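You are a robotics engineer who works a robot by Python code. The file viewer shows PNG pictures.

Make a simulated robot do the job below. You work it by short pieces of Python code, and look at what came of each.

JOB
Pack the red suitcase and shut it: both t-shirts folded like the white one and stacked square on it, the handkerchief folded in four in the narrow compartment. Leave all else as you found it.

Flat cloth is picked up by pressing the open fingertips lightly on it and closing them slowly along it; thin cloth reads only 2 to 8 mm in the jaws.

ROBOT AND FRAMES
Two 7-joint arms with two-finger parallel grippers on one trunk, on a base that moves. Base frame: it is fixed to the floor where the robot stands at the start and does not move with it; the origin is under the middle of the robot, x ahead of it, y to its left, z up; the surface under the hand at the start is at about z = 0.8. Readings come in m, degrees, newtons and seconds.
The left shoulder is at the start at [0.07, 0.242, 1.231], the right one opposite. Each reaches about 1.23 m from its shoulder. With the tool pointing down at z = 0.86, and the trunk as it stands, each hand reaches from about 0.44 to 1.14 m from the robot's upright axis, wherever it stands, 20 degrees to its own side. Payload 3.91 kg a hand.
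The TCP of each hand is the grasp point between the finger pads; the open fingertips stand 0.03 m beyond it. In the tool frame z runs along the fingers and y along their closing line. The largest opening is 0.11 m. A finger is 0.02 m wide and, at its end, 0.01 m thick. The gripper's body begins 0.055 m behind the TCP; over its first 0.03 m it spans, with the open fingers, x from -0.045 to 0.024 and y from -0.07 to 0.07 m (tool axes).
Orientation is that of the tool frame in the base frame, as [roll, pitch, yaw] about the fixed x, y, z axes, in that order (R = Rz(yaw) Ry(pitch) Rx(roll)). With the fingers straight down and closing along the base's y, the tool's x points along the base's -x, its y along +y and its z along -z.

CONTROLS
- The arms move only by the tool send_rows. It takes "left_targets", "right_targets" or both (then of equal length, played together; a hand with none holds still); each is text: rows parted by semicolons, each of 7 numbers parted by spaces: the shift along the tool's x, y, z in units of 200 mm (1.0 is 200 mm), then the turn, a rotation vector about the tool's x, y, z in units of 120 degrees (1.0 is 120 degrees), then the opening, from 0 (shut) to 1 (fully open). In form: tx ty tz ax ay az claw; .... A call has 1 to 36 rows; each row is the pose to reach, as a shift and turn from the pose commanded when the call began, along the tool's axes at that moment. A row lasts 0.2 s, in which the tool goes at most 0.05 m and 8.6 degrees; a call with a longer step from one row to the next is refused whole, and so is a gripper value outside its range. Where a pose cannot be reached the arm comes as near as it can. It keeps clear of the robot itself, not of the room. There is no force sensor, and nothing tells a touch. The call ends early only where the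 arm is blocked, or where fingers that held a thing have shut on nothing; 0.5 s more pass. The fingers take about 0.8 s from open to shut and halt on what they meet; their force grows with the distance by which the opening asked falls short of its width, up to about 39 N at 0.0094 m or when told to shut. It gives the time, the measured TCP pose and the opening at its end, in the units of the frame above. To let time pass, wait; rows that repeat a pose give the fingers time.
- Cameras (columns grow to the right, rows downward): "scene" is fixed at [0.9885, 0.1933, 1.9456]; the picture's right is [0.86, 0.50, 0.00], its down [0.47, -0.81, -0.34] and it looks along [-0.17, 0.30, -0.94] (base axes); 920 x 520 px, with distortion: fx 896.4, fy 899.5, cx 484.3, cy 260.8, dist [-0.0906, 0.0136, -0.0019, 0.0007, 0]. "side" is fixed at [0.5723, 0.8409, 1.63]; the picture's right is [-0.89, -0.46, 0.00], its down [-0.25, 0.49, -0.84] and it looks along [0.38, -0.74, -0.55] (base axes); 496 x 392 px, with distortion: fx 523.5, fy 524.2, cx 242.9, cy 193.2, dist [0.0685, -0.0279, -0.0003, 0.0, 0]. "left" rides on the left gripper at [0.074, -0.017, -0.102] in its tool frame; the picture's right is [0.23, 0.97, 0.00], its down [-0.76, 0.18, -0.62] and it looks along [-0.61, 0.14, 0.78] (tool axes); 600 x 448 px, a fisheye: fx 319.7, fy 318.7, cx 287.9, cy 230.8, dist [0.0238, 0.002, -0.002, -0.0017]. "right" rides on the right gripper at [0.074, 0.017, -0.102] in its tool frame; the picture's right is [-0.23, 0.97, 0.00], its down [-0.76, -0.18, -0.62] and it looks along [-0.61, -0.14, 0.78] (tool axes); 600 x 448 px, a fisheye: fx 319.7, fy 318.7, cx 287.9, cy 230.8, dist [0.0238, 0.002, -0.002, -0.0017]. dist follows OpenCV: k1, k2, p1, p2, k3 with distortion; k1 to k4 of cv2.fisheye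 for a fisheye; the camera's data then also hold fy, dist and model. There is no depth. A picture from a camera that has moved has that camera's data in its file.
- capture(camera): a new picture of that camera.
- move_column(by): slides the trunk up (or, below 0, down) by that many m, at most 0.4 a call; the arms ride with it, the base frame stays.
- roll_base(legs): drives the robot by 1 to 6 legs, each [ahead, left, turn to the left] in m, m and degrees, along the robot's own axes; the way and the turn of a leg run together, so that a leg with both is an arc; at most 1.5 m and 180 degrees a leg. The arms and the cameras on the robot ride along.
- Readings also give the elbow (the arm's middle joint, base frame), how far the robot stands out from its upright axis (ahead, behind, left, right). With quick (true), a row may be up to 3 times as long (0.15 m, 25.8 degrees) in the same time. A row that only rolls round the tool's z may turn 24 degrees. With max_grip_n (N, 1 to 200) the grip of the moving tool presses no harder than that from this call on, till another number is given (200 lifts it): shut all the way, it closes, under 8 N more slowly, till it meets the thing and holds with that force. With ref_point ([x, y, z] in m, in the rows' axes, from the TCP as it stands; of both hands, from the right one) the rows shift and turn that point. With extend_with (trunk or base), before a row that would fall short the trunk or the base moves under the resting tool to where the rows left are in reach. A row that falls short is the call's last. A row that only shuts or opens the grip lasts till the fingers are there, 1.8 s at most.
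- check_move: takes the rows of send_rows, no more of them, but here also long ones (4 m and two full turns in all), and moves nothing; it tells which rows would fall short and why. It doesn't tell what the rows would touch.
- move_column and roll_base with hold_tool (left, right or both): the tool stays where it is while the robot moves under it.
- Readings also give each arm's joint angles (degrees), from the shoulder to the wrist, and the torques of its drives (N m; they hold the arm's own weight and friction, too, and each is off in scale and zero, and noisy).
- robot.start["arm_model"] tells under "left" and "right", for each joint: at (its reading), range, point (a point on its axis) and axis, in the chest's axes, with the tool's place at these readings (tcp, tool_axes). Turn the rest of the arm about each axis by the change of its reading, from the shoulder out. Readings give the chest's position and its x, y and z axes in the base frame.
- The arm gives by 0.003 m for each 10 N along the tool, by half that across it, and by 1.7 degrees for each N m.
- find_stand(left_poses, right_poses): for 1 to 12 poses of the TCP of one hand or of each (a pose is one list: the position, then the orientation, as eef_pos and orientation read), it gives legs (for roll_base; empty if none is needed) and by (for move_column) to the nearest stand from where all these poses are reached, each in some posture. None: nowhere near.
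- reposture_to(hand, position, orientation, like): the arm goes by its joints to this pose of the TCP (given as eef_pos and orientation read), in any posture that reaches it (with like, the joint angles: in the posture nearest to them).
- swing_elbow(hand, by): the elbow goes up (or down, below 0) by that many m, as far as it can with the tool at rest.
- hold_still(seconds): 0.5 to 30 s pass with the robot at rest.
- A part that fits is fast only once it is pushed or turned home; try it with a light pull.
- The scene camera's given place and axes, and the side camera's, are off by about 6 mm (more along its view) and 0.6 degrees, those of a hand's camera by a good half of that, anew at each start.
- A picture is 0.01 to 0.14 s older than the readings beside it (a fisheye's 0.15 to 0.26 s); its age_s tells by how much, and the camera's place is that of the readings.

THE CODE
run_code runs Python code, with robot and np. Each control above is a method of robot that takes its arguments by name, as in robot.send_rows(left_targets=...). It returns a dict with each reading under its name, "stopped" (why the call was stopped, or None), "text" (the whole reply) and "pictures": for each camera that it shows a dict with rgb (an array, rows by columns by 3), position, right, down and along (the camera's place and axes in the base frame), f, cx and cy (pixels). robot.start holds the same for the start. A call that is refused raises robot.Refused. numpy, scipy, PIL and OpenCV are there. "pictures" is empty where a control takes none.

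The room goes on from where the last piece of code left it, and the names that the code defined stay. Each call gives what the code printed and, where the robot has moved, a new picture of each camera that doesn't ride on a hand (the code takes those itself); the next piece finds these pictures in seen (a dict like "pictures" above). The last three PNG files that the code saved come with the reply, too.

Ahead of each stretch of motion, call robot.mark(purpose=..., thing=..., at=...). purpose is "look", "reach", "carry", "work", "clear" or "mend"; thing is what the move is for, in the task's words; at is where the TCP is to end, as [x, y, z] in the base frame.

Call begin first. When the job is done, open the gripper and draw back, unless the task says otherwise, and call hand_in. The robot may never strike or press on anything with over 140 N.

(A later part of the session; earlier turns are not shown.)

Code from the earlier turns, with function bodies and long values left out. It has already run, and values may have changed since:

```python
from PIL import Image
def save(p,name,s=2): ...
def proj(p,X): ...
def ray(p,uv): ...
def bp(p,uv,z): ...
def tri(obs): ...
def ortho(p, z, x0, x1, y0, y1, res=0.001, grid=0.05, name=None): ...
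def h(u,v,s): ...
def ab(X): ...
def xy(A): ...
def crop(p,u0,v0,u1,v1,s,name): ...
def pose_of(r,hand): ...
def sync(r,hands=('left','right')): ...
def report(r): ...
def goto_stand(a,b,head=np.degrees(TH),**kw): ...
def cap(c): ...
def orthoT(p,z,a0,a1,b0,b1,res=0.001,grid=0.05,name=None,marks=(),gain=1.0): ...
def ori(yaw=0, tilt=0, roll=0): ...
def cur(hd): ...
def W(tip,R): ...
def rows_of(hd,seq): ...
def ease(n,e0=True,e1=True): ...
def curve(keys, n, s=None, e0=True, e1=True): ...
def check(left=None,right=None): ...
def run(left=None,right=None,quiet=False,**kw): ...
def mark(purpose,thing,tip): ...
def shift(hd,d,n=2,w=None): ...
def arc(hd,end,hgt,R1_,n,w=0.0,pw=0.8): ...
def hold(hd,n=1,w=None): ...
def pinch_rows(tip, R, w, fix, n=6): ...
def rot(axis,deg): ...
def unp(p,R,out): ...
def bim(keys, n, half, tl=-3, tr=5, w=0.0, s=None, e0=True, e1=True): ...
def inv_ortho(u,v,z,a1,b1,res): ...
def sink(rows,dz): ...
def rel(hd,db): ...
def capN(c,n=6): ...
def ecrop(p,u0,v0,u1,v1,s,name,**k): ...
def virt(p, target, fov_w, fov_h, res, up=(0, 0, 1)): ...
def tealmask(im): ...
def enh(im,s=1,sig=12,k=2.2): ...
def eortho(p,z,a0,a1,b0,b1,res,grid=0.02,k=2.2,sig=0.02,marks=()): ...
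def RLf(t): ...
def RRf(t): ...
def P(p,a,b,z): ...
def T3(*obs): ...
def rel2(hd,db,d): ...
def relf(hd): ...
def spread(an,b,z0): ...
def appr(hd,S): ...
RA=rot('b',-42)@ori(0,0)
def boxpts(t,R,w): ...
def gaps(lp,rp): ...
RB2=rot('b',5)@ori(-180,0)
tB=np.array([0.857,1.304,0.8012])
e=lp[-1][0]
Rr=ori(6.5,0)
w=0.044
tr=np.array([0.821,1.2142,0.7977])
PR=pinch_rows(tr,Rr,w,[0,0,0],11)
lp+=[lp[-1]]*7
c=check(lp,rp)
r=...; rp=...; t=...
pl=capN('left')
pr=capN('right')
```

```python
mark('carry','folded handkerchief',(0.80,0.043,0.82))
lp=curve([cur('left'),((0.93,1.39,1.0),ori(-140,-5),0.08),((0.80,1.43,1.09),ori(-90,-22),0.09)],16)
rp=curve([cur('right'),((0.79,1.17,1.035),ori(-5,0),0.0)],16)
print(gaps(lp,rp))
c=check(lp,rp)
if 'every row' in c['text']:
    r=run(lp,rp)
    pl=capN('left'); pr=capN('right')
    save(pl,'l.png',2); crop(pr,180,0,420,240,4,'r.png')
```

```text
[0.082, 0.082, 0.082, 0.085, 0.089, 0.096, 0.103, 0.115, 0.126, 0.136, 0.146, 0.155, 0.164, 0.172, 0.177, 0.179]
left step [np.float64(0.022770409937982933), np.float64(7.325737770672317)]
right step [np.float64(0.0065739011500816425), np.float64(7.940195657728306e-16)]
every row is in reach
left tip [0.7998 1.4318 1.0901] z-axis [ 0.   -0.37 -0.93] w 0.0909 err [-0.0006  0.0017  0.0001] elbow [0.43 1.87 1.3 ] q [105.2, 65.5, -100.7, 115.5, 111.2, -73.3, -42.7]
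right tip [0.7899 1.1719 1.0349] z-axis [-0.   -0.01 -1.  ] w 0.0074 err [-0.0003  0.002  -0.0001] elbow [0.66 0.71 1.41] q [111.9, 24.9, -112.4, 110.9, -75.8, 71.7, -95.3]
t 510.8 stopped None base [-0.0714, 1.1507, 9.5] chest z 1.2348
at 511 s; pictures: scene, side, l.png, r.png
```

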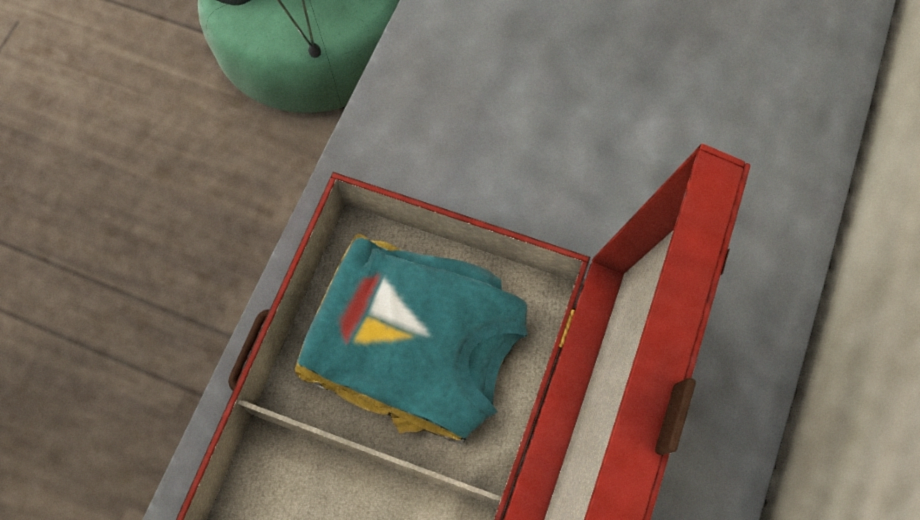

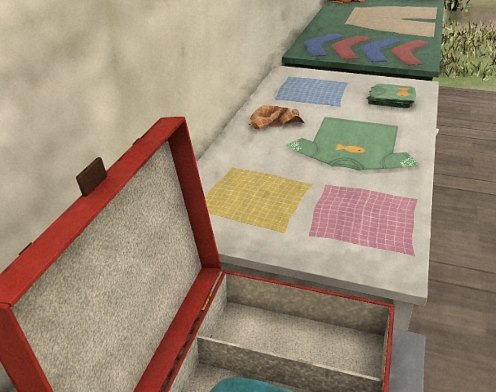

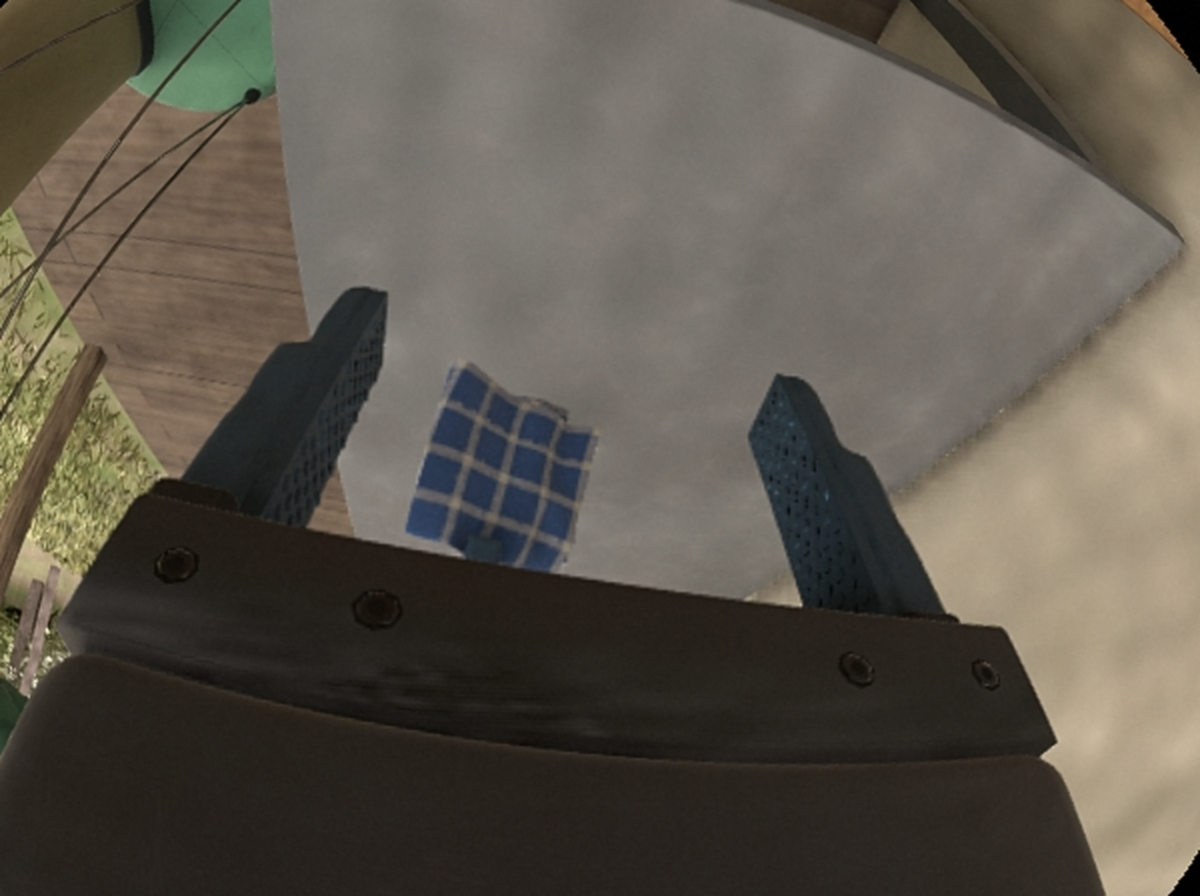

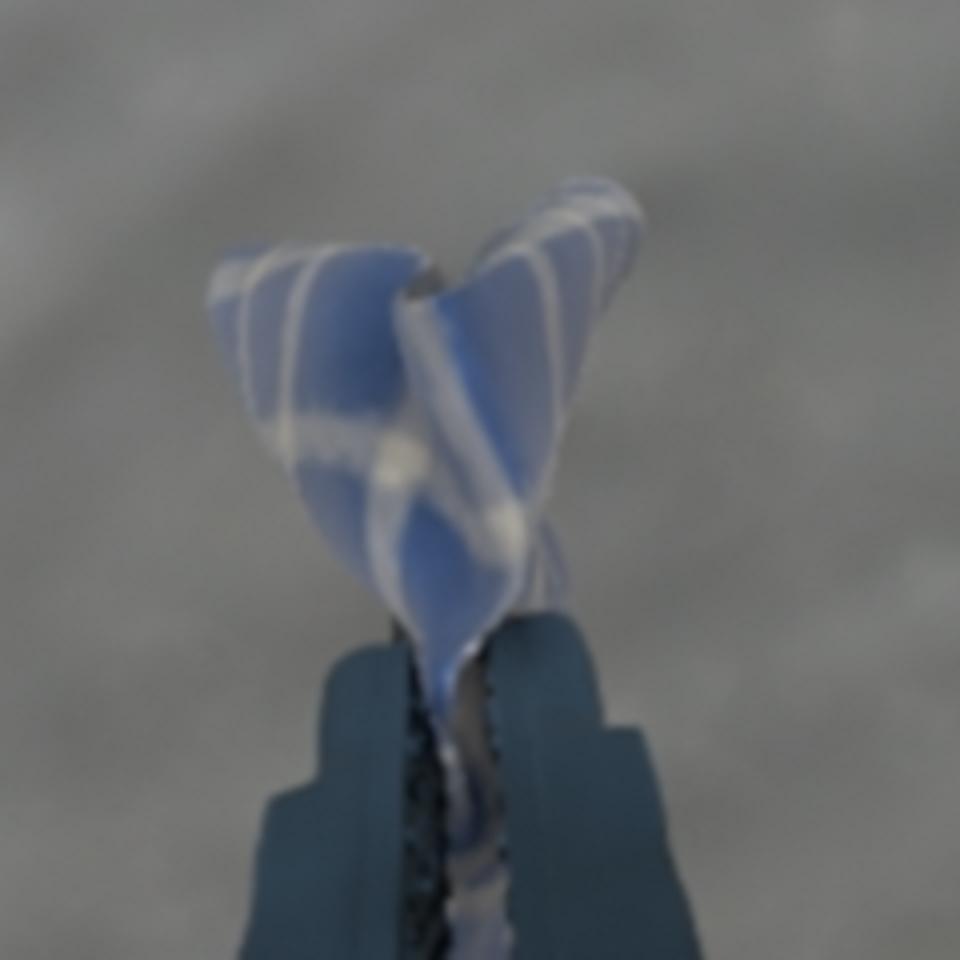

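```python
r=goto_stand(0.17,0.20)
rp=curve([cur('right'),((0.875,0.11,1.03),rot('b',-8)@ori(-55,0),0.0),((0.905,0.043,0.99),rot('b',-20)@ori(-89,0),0.0)],16)
c=check(right=rp)
if 'every row' in c['text']:
    r=run(right=rp)
    pl=capN('left'); pr=capN('right'); ps=capN('scene'); pd=capN('side')
    save(pr,'r.png',2); crop(pd,150,200,420,392,4,'d.png')
    a=orthoT(pr,0.885,0.6,1.05,-0.08,0.2,res=0.0006,grid=0.02); b=orthoT(pr,0.805,0.6,1.05,-0.08,0.2,res=0.0006,grid=0.02);c2=orthoT(ps,0.873,0.6,1.05,-0.08,0.2,res=0.0006,grid=0.02)
    Image.fromarray(np.hstack([a,b,c2])).save('o1.png')
```

```text
left tip [0.85   0.4723 1.0905] z-axis [-0.   -0.37 -0.93] w 0.0909 err [0. 0. 0.] elbow [0.49 0.91 1.3 ] q [105.2, 65.5, -100.7, 115.5, 111.1, -73.3, -42.7]
right tip [0.838  0.2119 1.0352] z-axis [-0. -0. -1.] w 0.0074 err [0. 0. 0.] elbow [ 0.7  -0.25  1.41] q [111.9, 25.0, -112.4, 110.9, -75.8, 71.7, -95.4]
t 516.9 stopped None base [0.1291, 0.2209, 8.7] chest z 1.2348
right step [np.float64(0.013947379488243736), np.float64(6.714810794272389)]
every row is in reach
left tip [0.8498 0.4733 1.0902] z-axis [-0.   -0.37 -0.93] w 0.0909 err [-0.0003  0.001  -0.0003] elbow [0.49 0.91 1.3 ] q [105.2, 65.6, -100.7, 115.4, 111.3, -73.3, -42.9]
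right tip [0.9043 0.0429 0.9907] z-axis [ 0.34  0.   -0.94] w 0.0078 err [-0.0005 -0.0002  0.0007] elbow [ 0.63 -0.38  1.4 ] q [115.3, 40.1, -124.4, 118.4, -102.3, 60.5, -11.4]
t 521.3 stopped None base [0.129, 0.221, 8.7] chest z 1.234
at 522 s; pictures: scene, side, r.png, d.png, o1.png
```

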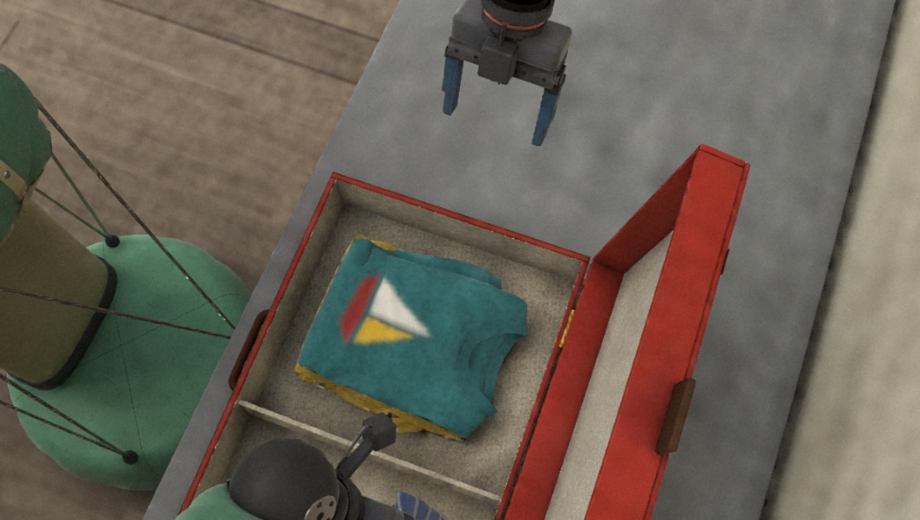

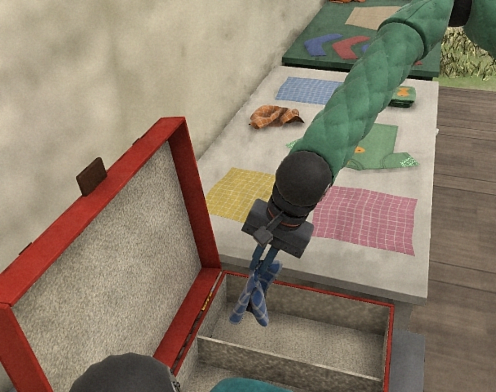

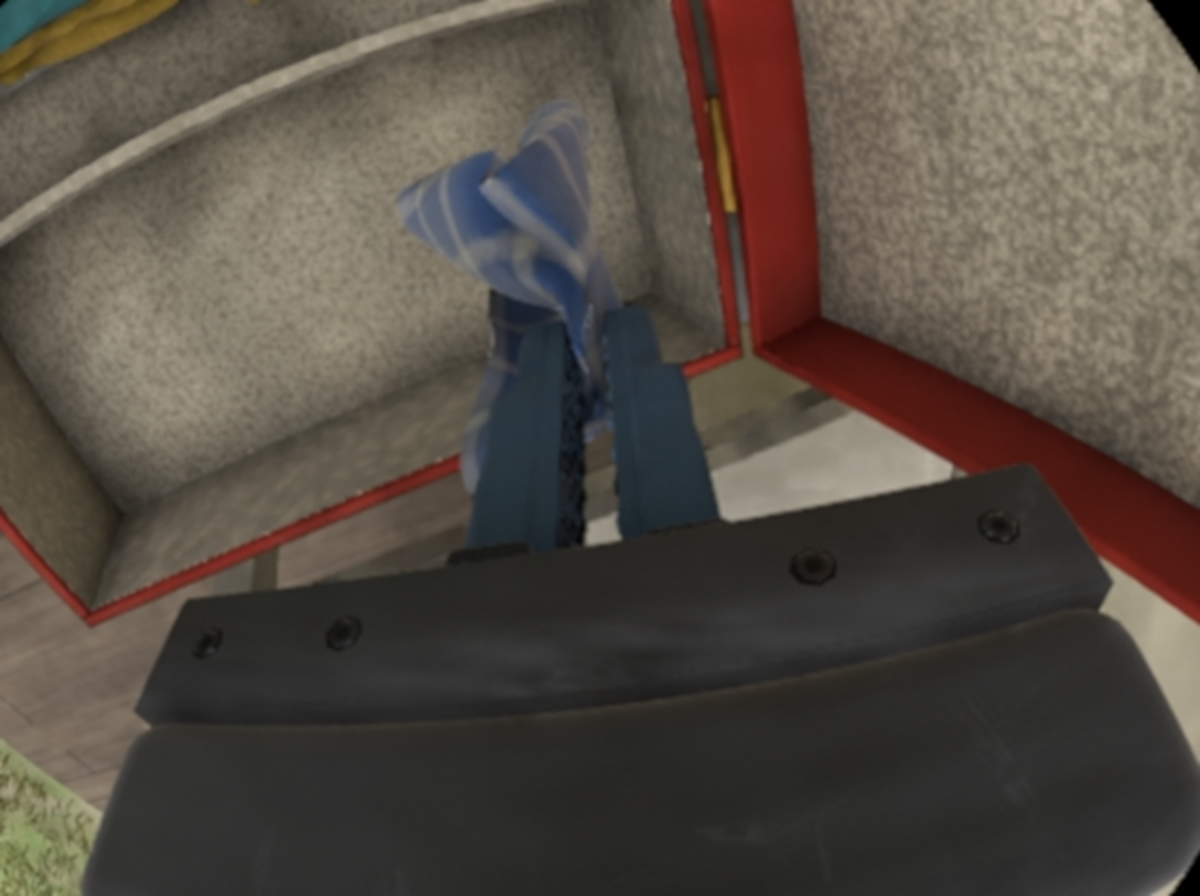

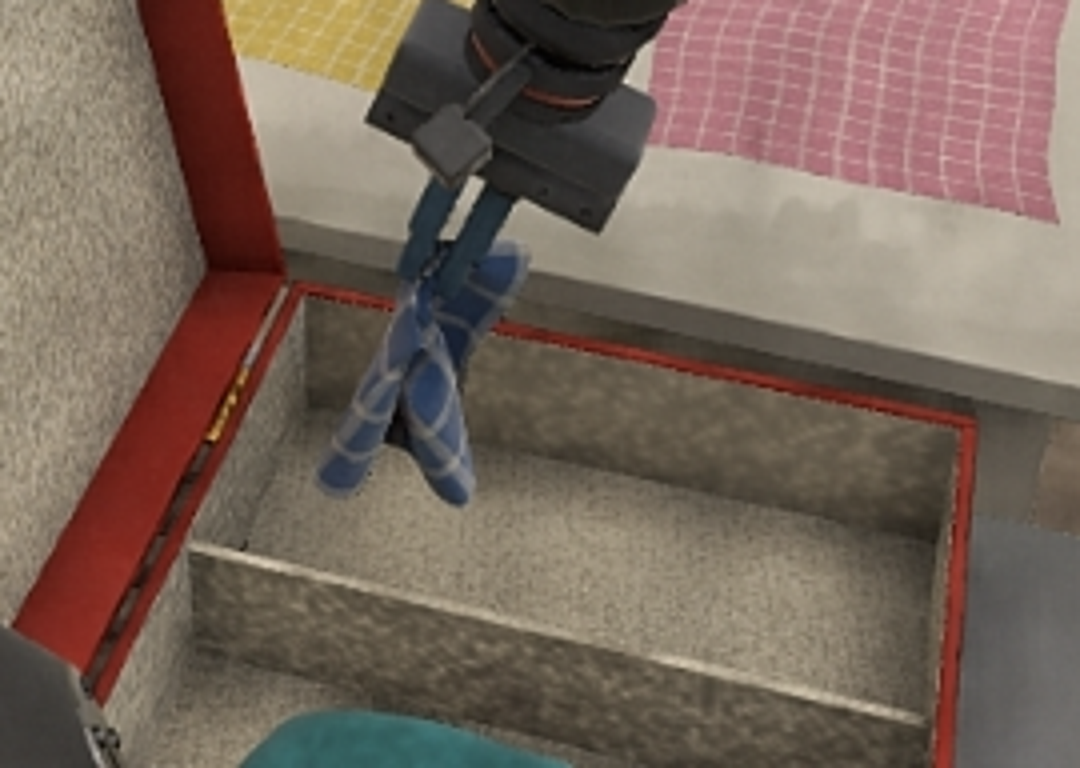

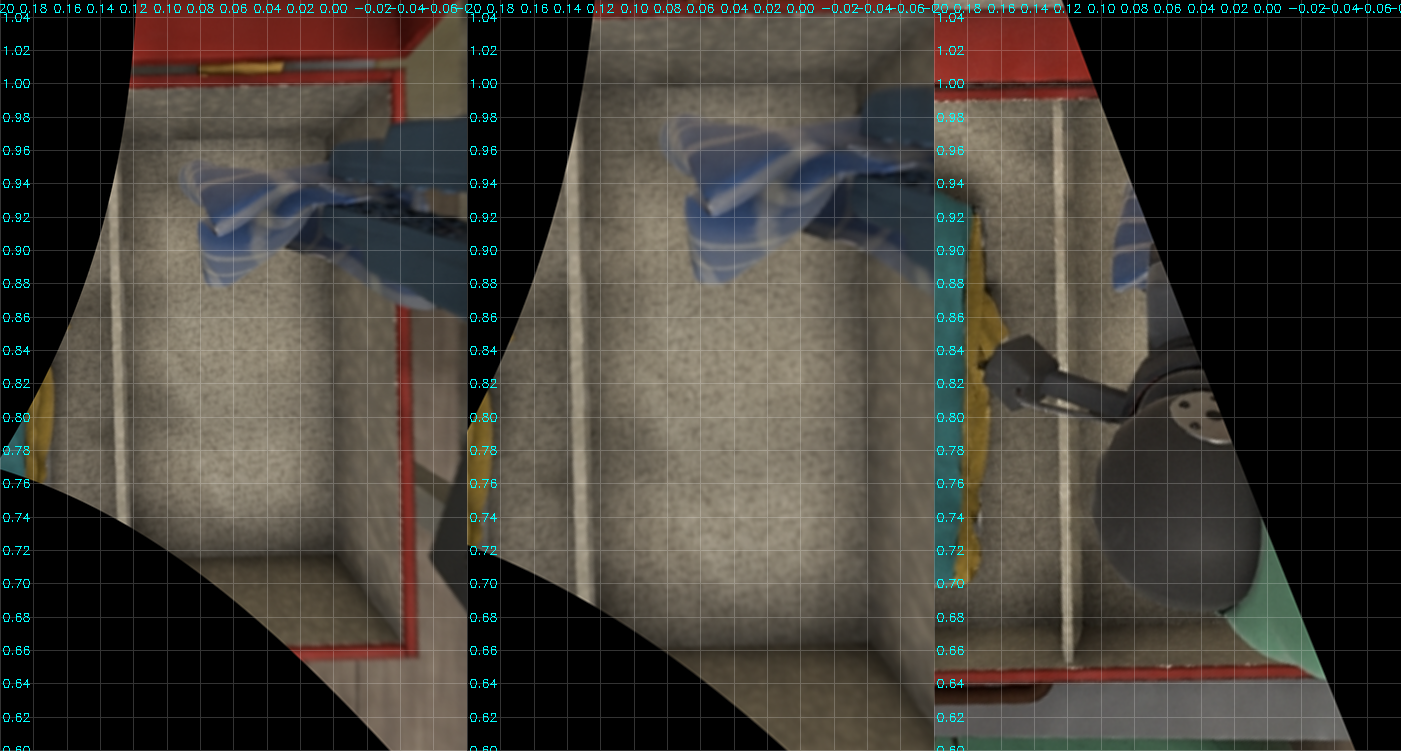

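```python
for uvd,uvr in [((265,324.5),(203,102)),((233.8,322.5),(282,56)),((279,262),(235,240))]:
    X,e=tri([(pd,uvd),(pr,uvr)]); print(np.round(ab(X),4),e)
# floor corners / rim corners
for uvd,uvr in [((226.5,302),(325,149)),((223.5,271.5),(369,177)),((392.5,305),(45,311)),((383,335),(62,257))]:
    X,e=tri([(pd,uvd),(pr,uvr)]); print(np.round(ab(X),4),e)
```

```text
[0.8769 0.0706 0.8865] [array([-2.5, -0. ]), array([-5.5,  3.8])]
[0.9345 0.0894 0.8968] [array([-3.8, -1.8]), array([-11.2,   2.4])]
[0.8659 0.0269 1.0021] [array([-2.8,  1.5]), array([-6. , 11.1])]
[ 0.9879 -0.0285  0.8196] [array([-1.6, -1.1]), array([-3.9,  0.2])]
[ 0.9874 -0.0189  0.9143] [array([-0.8, -1.2]), array([-3.4, -1.1])]
[ 0.6515 -0.0554  0.8816] [array([-0.9,  1.9]), array([0.2, 4.1])]
[ 0.6591 -0.0483  0.8023] [array([-1.5,  1.9]), array([-0.6,  4.1])]
at 522 s; pictures: none, as the robot has not moved
```

```python
def RRh(t): return rot('b',t)@ori(-89,0)
mark('carry','folded handkerchief',(0.82,0.042,0.823))
rp=curve([cur('right'),((0.932,0.043,0.945),RRh(-25),0),((0.932,0.043,0.912),RRh(-28),0),((0.893,0.043,0.893),RRh(-31),0),((0.855,0.042,0.865),RRh(-34),0),((0.83,0.042,0.838),RRh(-36),0),((0.82,0.042,0.824),RRh(-37),0)],20)
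c=check(right=rp)
if 'every row' in c['text']:
    r=run(right=rp[:12])
    pr=capN('right',3); pd=capN('side')
    save(pr,'r.png',1.5); crop(pd,170,230,420,392,4,'d.png')
```

```text
right step [np.float64(0.01754059411936762), np.float64(1.2342056628107088)]
every row is in reach
left tip [0.8497 0.4735 1.0901] z-axis [-0.   -0.38 -0.93] w 0.0909 err [-0.0005  0.0012 -0.0004] elbow [0.49 0.91 1.3 ] q [105.1, 65.6, -100.8, 115.4, 111.2, -73.2, -43.0]
right tip [0.88   0.0426 0.8851] z-axis [ 0.53 -0.   -0.85] w 0.0078 err [-0.0005 -0.0001  0.0001] elbow [ 0.64 -0.39  1.31] q [102.9, 41.5, -125.0, 123.8, -133.4, 62.3, 6.7]
t 524.3 stopped None base [0.1291, 0.221, 8.7] chest z 1.2354
at 525 s; pictures: scene, side, r.png, d.png
```

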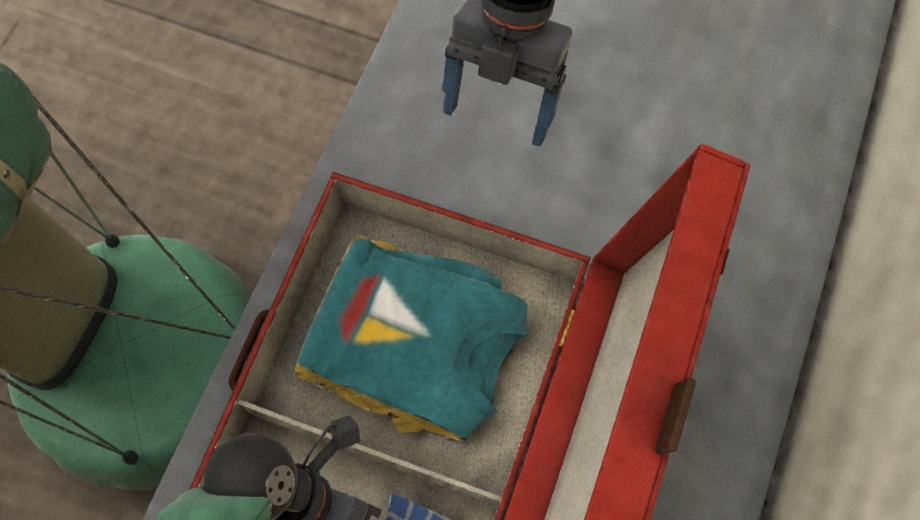

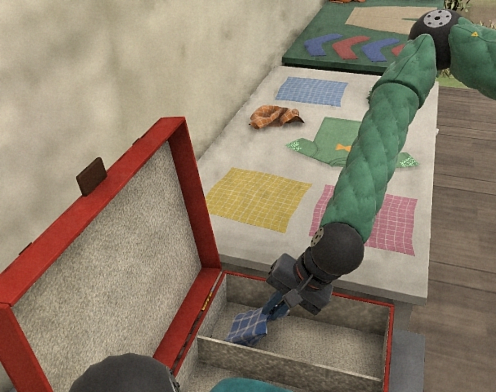

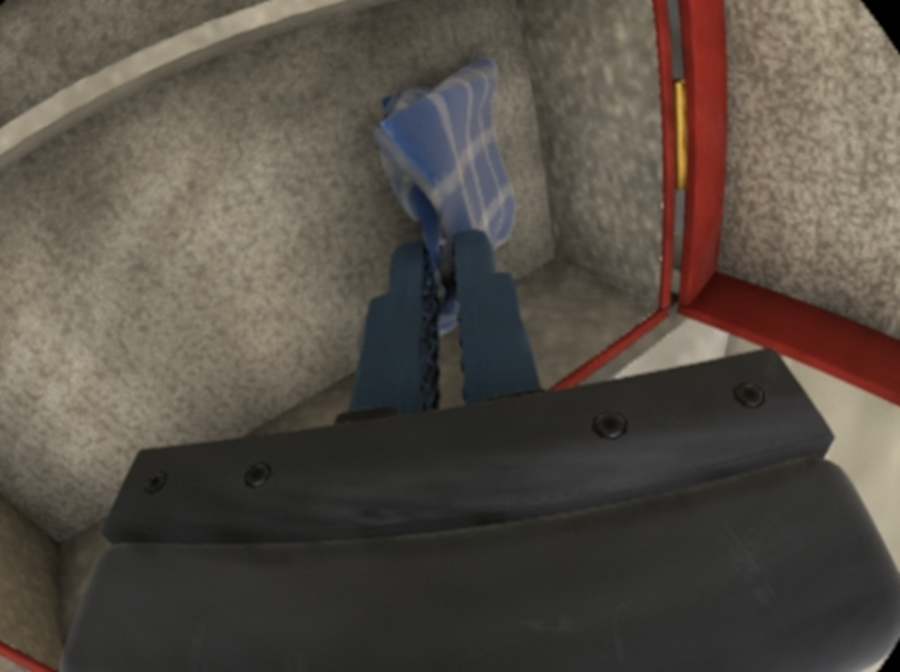

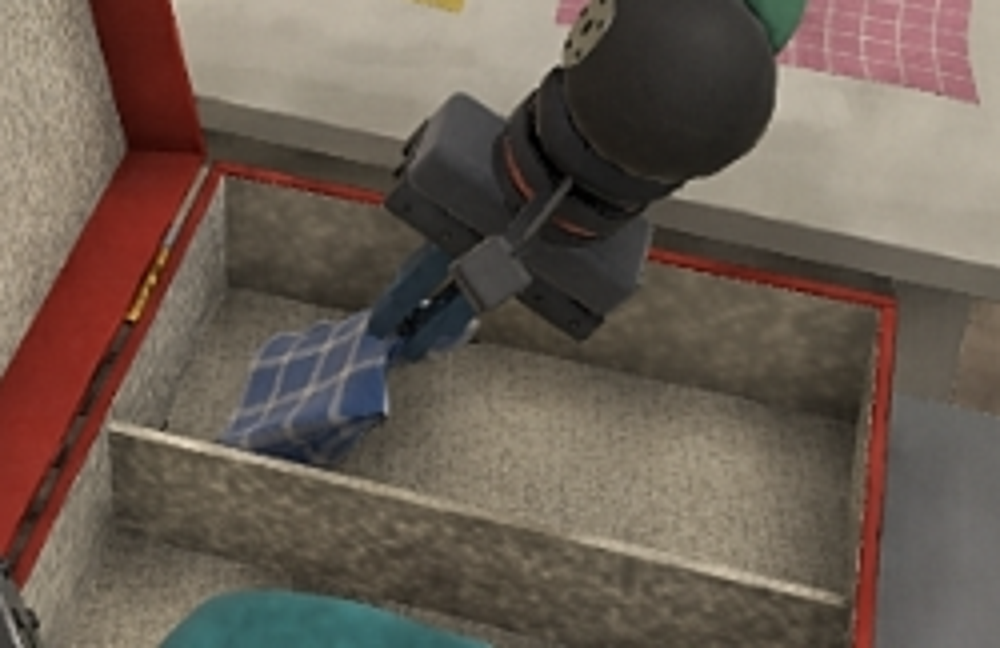

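```python
r=run(right=rp[12:])
pr=capN('right'); pd=capN('side'); ps=capN('scene')
save(pr,'r.png',2); crop(pd,170,230,420,392,4,'d.png')
orthoT(pr,0.812,0.74,1.0,-0.06,0.14,res=0.0003,grid=0.02,name='o1.png')
```

```text
left tip [0.8498 0.4731 1.0906] z-axis [-0.   -0.37 -0.93] w 0.0909 err [-0.0003  0.0008  0.0001] elbow [0.49 0.91 1.29] q [105.3, 65.6, -100.6, 115.3, 111.4, -73.5, -42.9]
right tip [0.8193 0.0409 0.8241] z-axis [ 0.6 -0.  -0.8] w 0.0078 err [-0.0005 -0.0011  0.0001] elbow [ 0.64 -0.4   1.24] q [94.5, 42.9, -126.0, 129.6, -150.5, 68.7, 16.3]
t 526.7 stopped None base [0.129, 0.221, 8.7] chest z 1.2318
at 527 s; pictures: scene, side, r.png, d.png, o1.png
```

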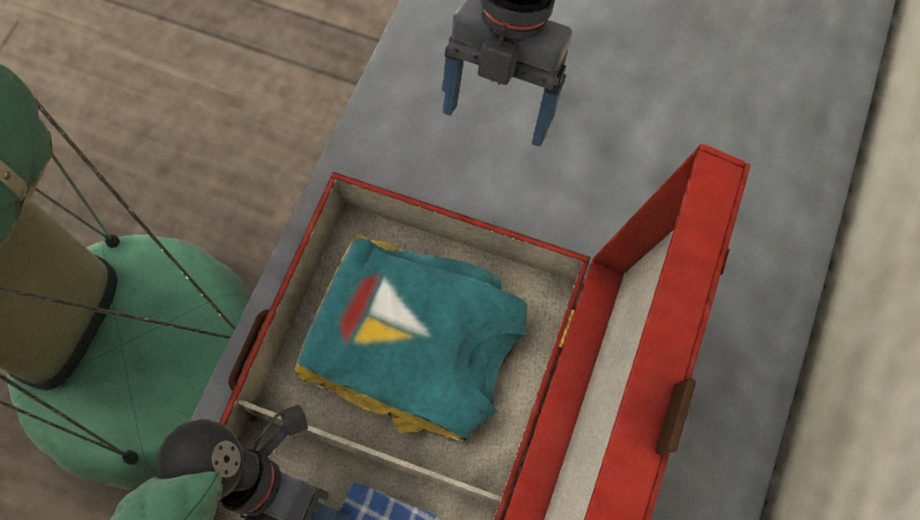

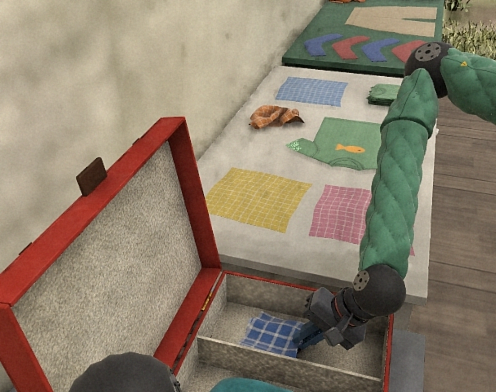

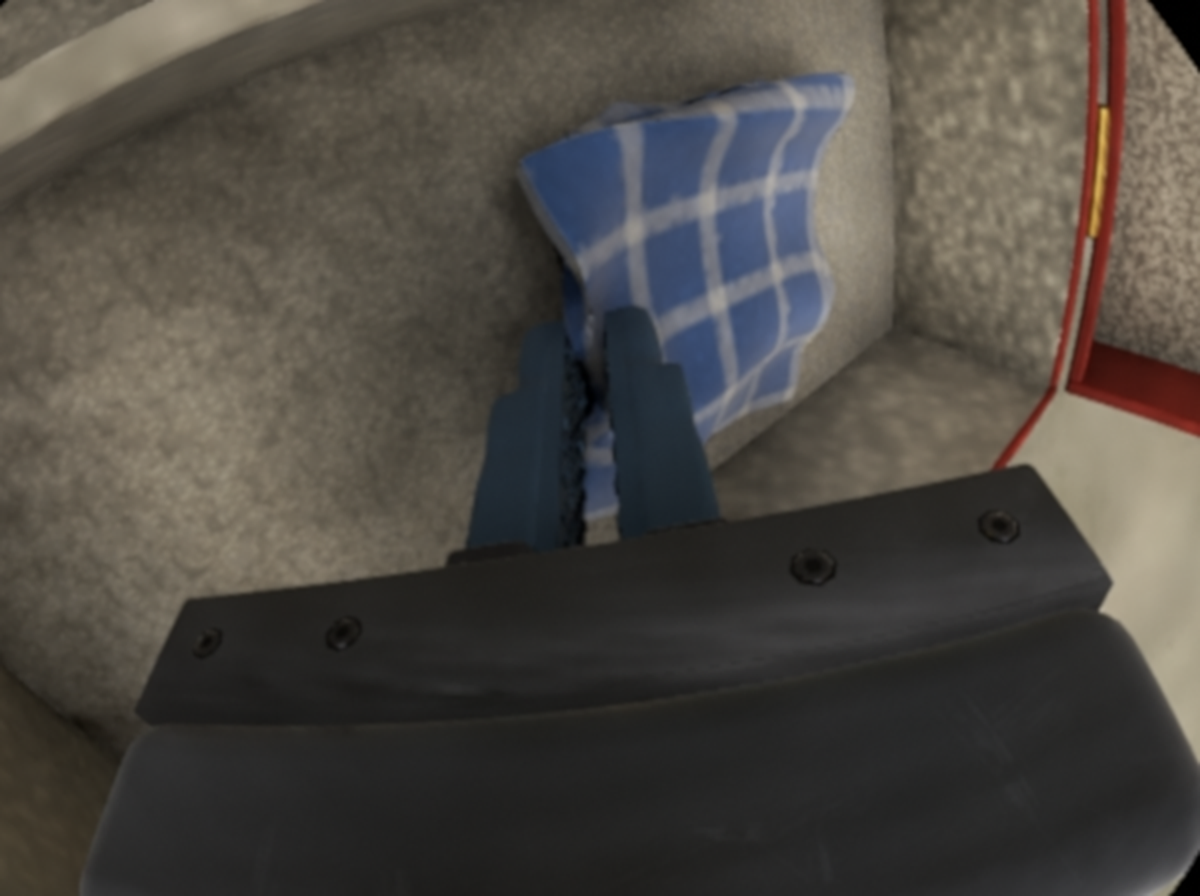

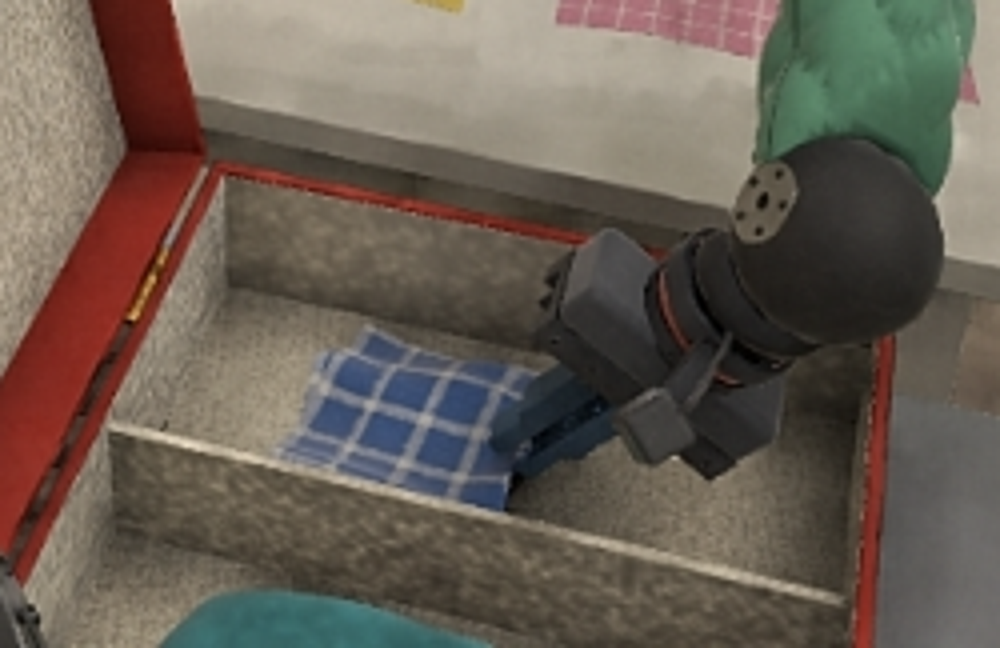

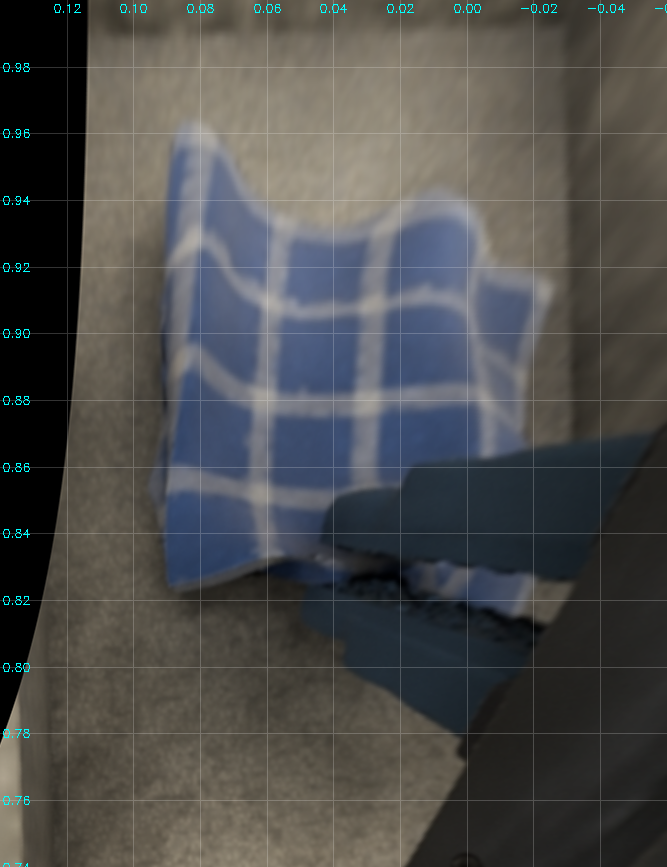

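```python
mark('clear','folded handkerchief',(0.82,0.06,0.99))
t,R,_=cur('right')
rp=curve([cur('right'),(t+[-0.006,0.002,-0.002],RRh(-35),0.0),(t+[-0.009,0.002,0.0],RRh(-32),0.026),(t+[-0.03,0.002,0.012],RRh(-24),0.03),(t+[-0.04,0.003,0.06],RRh(-14),0.034),((0.82,0.065,0.99),RRh(0),0.06)],15,s=[0,0.12,0.3,0.5,0.68,1],e0=False)
c=check(right=rp)
r=run(right=rp)
pr=capN('right'); pd=capN('side'); ps=capN('scene')
save(pr,'r.png',2); crop(pd,190,270,370,392,6,'d.png')
a=orthoT(pr,0.812,0.74,1.0,-0.06,0.14,res=0.0003,grid=0.02); b=orthoT(pd,0.812,0.74,1.0,-0.06,0.14,res=0.0003,grid=0.02)
Image.fromarray(np.hstack([a,b])).save('o1.png')
```

```text
right step [np.float64(0.022447541032010285), np.float64(4.016441427081785)]
every row is in reach
left tip [0.85   0.4735 1.09  ] z-axis [-0.   -0.37 -0.93] w 0.0909 err [-0.0002  0.0012 -0.0005] elbow [0.49 0.91 1.3 ] q [105.2, 65.6, -100.7, 115.4, 111.2, -73.3, -42.9]
right tip [0.8199 0.0649 0.9908] z-axis [-0.  0. -1.] w 0.0597 err [ 0.0001 -0.0002  0.0008] elbow [ 0.64 -0.38  1.37] q [110.2, 40.9, -116.2, 119.2, -82.8, 71.6, -17.9]
t 530.0 stopped None base [0.129, 0.2209, 8.7] chest z 1.2341
at 530 s; pictures: scene, side, r.png, d.png, o1.png
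```

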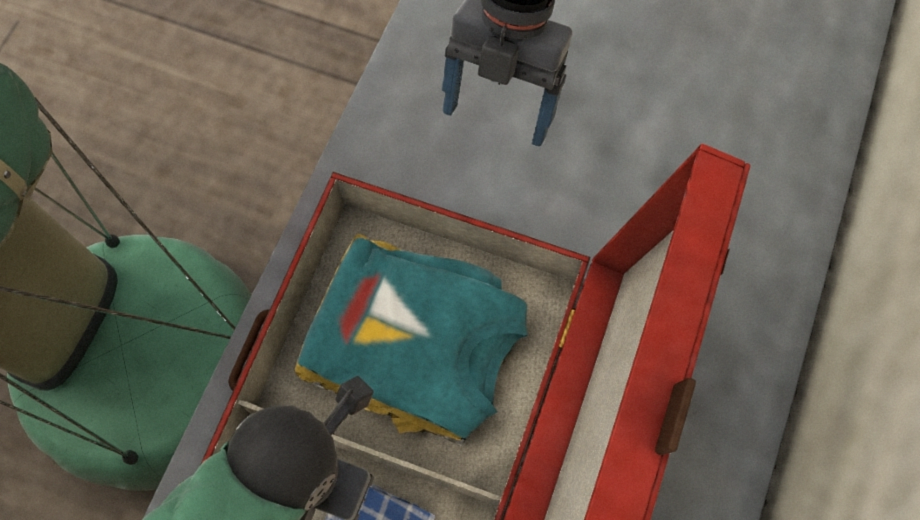

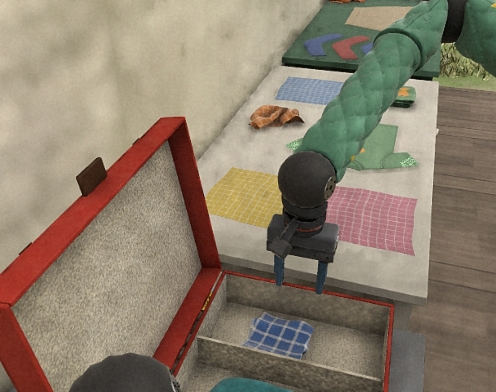

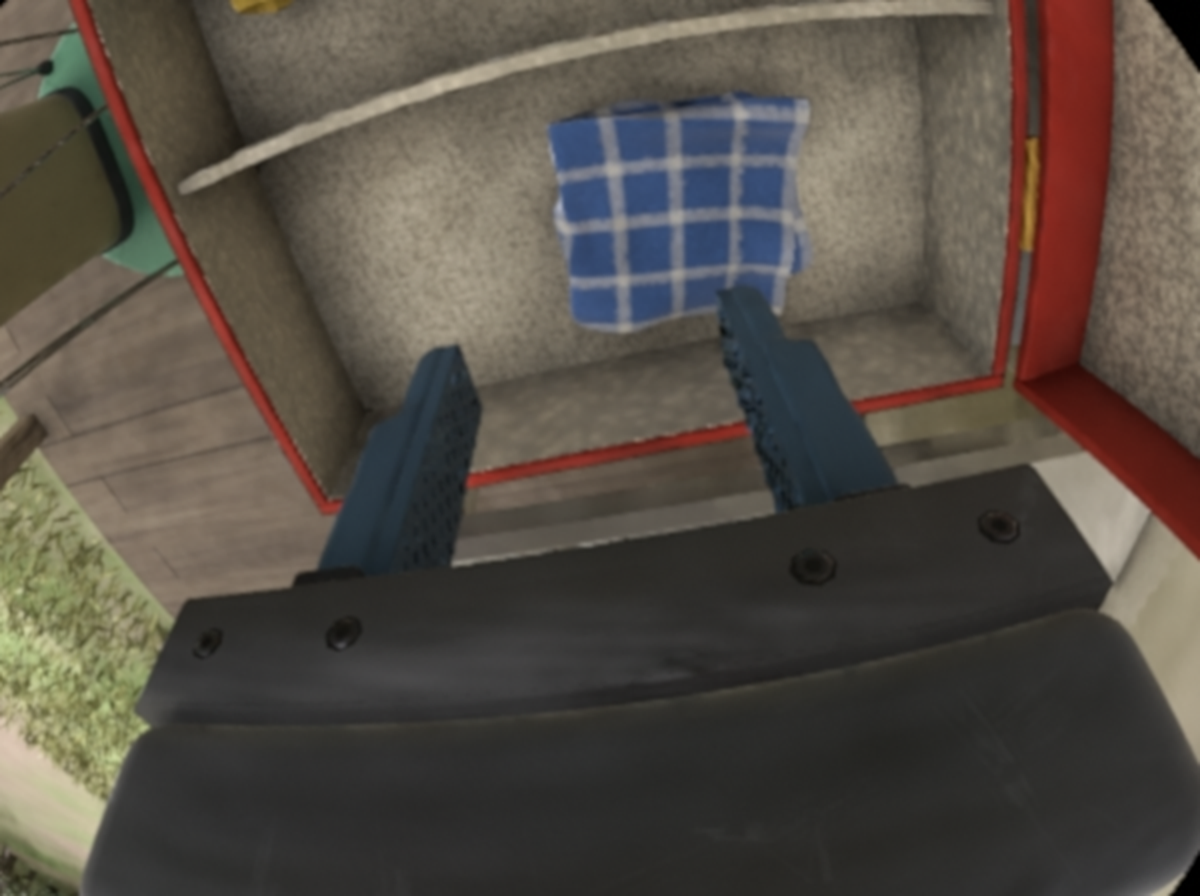

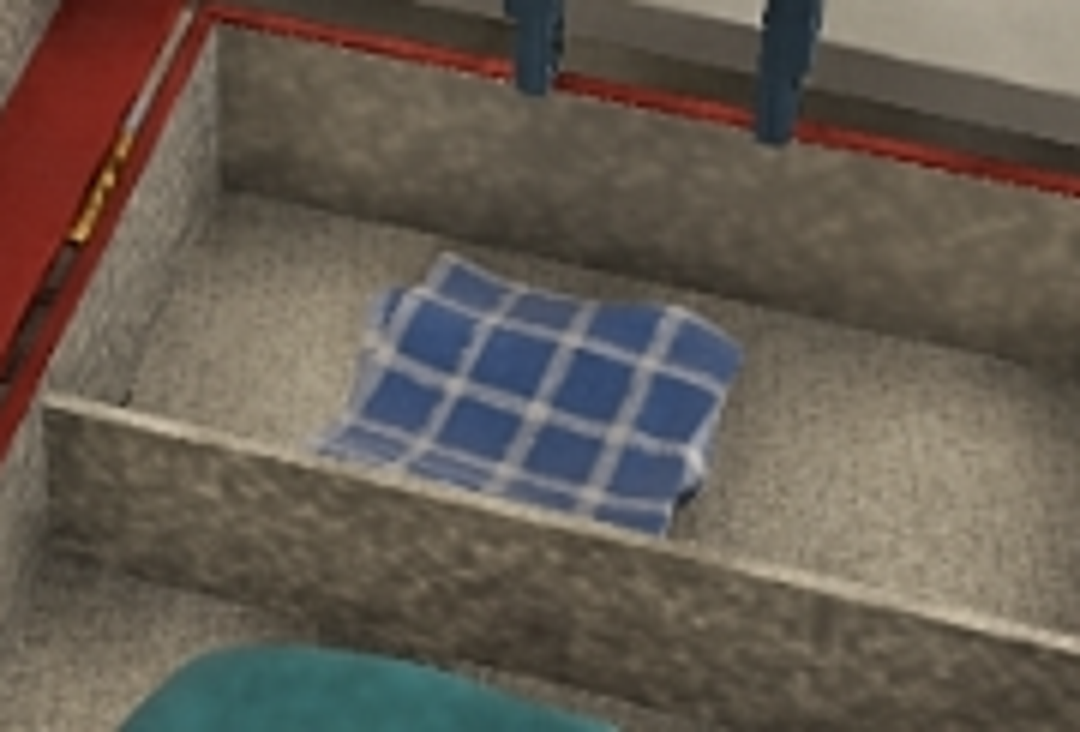

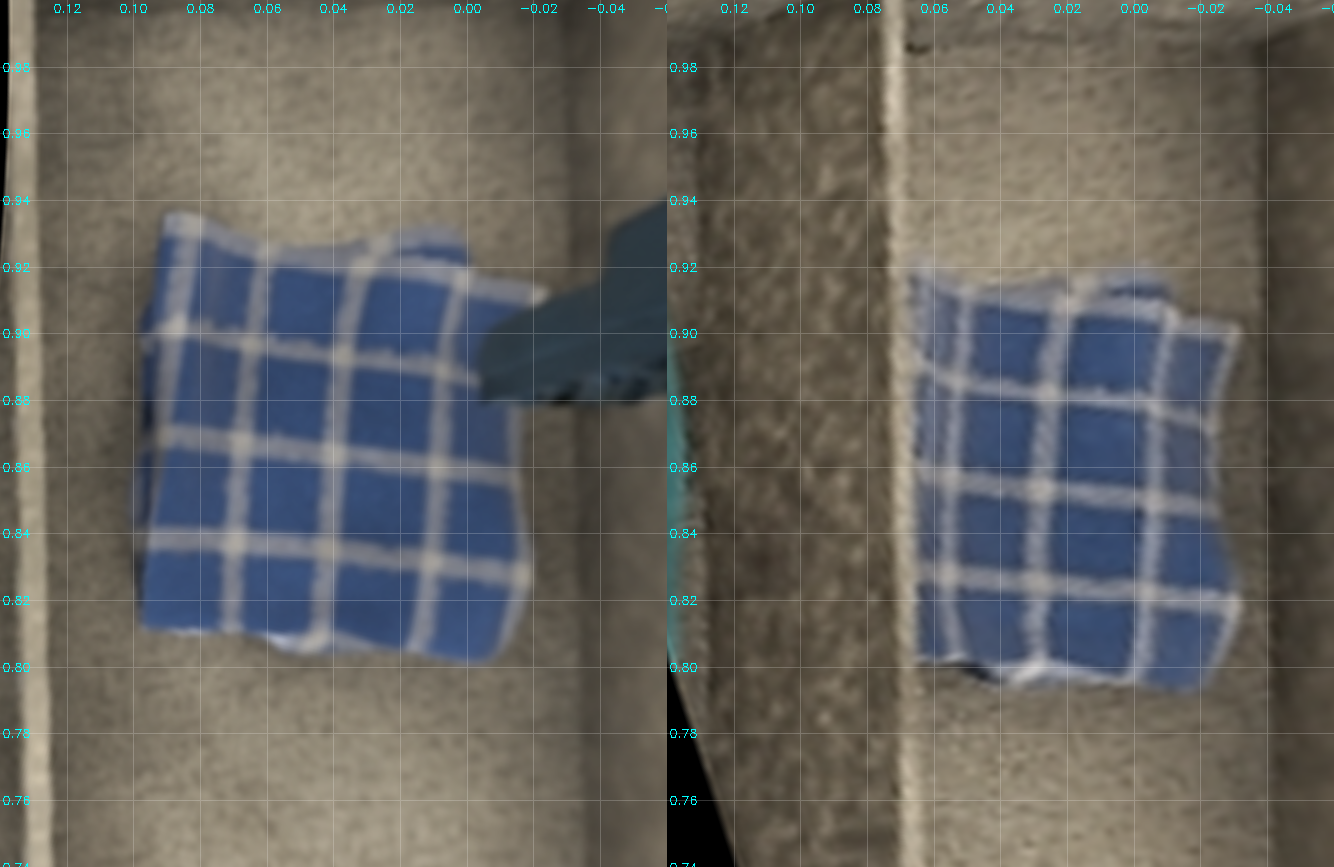

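```python
SH=ps; RH=pr; DH=pd
crop(ps,560,120,780,500,3,'s.png'); crop(pd,0,100,240,392,4,'d.png')
```

```text
at 530 s; pictures: s.png, d.png
```

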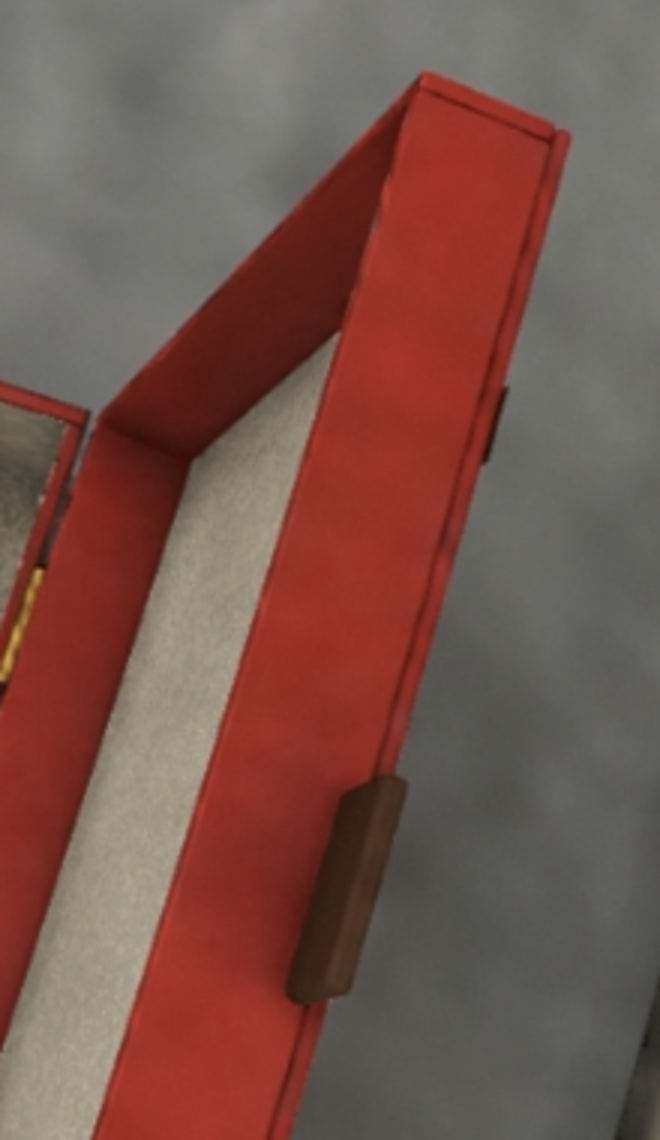

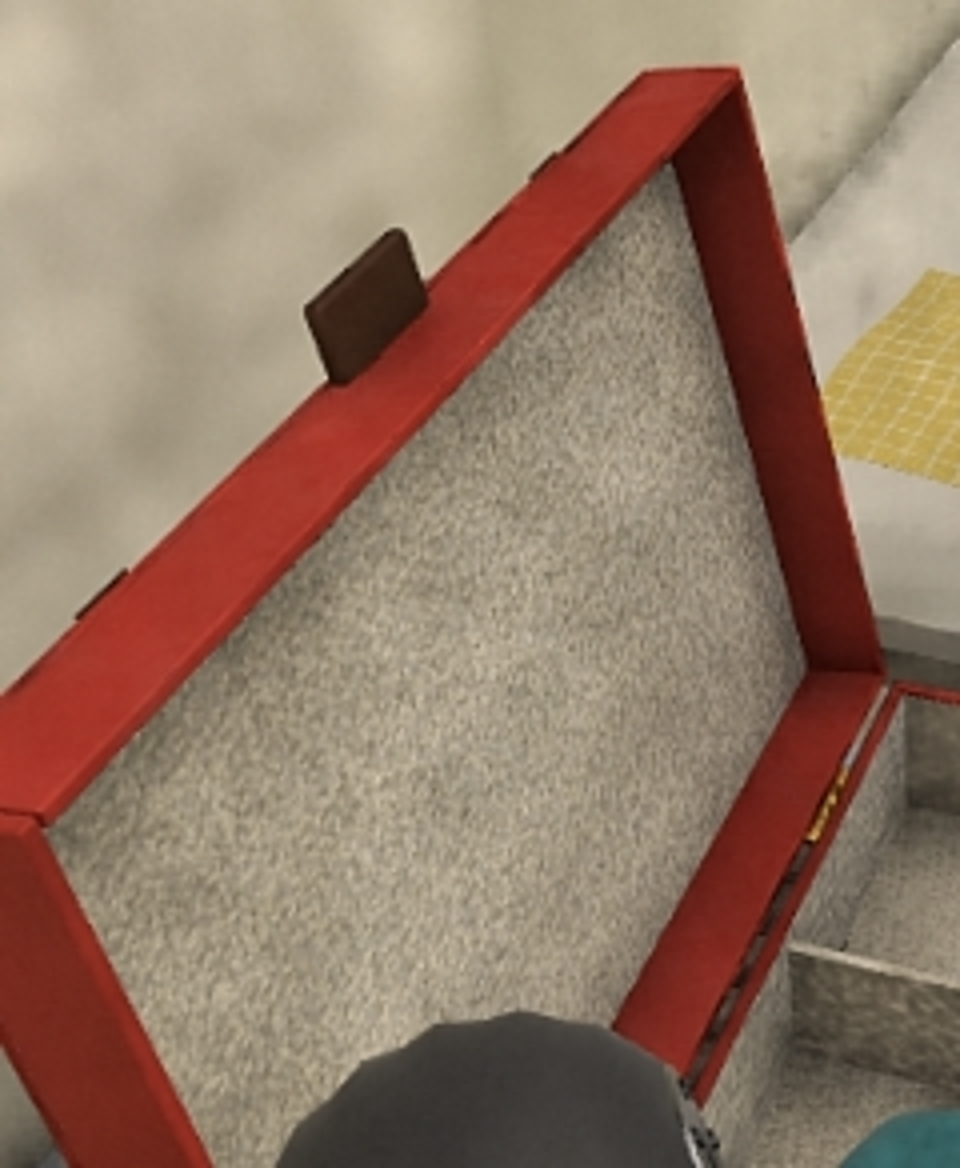

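```python
def Sx(u,v): return (560+(u+0.5)/3-0.5,120+(v+0.5)/3-0.5)
def Dx(u,v): return ((u+0.5)/4-0.5,100+(v+0.5)/4-0.5)
pairs={'tab top left':(Sx(397,780),Dx(311,308)),'tab top right':(Sx(338,992),Dx(398,231)),'tab foot left inner':(Sx(341,795),Dx(343,384)),'tab foot right inner':(Sx(287,993),Dx(428,304)),'lid left inner top corner':(Sx(423,72),Dx(32,832))}
for k,(a,b) in pairs.items():
    X,e=tri([(ps,a),(pd,b)]); print(k,np.round(ab(X),4),e)
# hinge (right one) from right camera + side
X,e=tri([(pr,(516,69)),(pd,Dx(812,842))]); print('hinge',np.round(ab(X),4),e)
X,e=tri([(pr,(514,125)),(pd,Dx(846,772))]); print('hinge',np.round(ab(X),4),e)
pl=capN('left'); save(pl,'l.png',2)
```

```text
tab top left [1.1024 0.2282 1.2595] [array([-3.5,  0.8]), array([-2.1, -0.3])]
tab top right [1.1041 0.1705 1.2582] [array([-3.9,  0.7]), array([-2.1, -0.2])]
tab foot left inner [1.0945 0.228  1.2301] [array([-2. ,  0.4]), array([-1.2, -0.1])]
tab foot right inner [1.0958 0.1716 1.2295] [array([-3.5,  0.6]), array([-1.9, -0.2])]
lid left inner top corner [1.0525 0.4411 1.2361] [array([-4.2,  1.3]), array([-4.1, -0.3])]
hinge [0.9902 0.0898 0.9108] [array([-3.8, -2.2]), array([-0.9, -1.5])]
hinge [0.9888 0.0471 0.9164] [array([-3.1, -2.4]), array([-0.6, -1.4])]
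at 530 s; pictures: l.png
```

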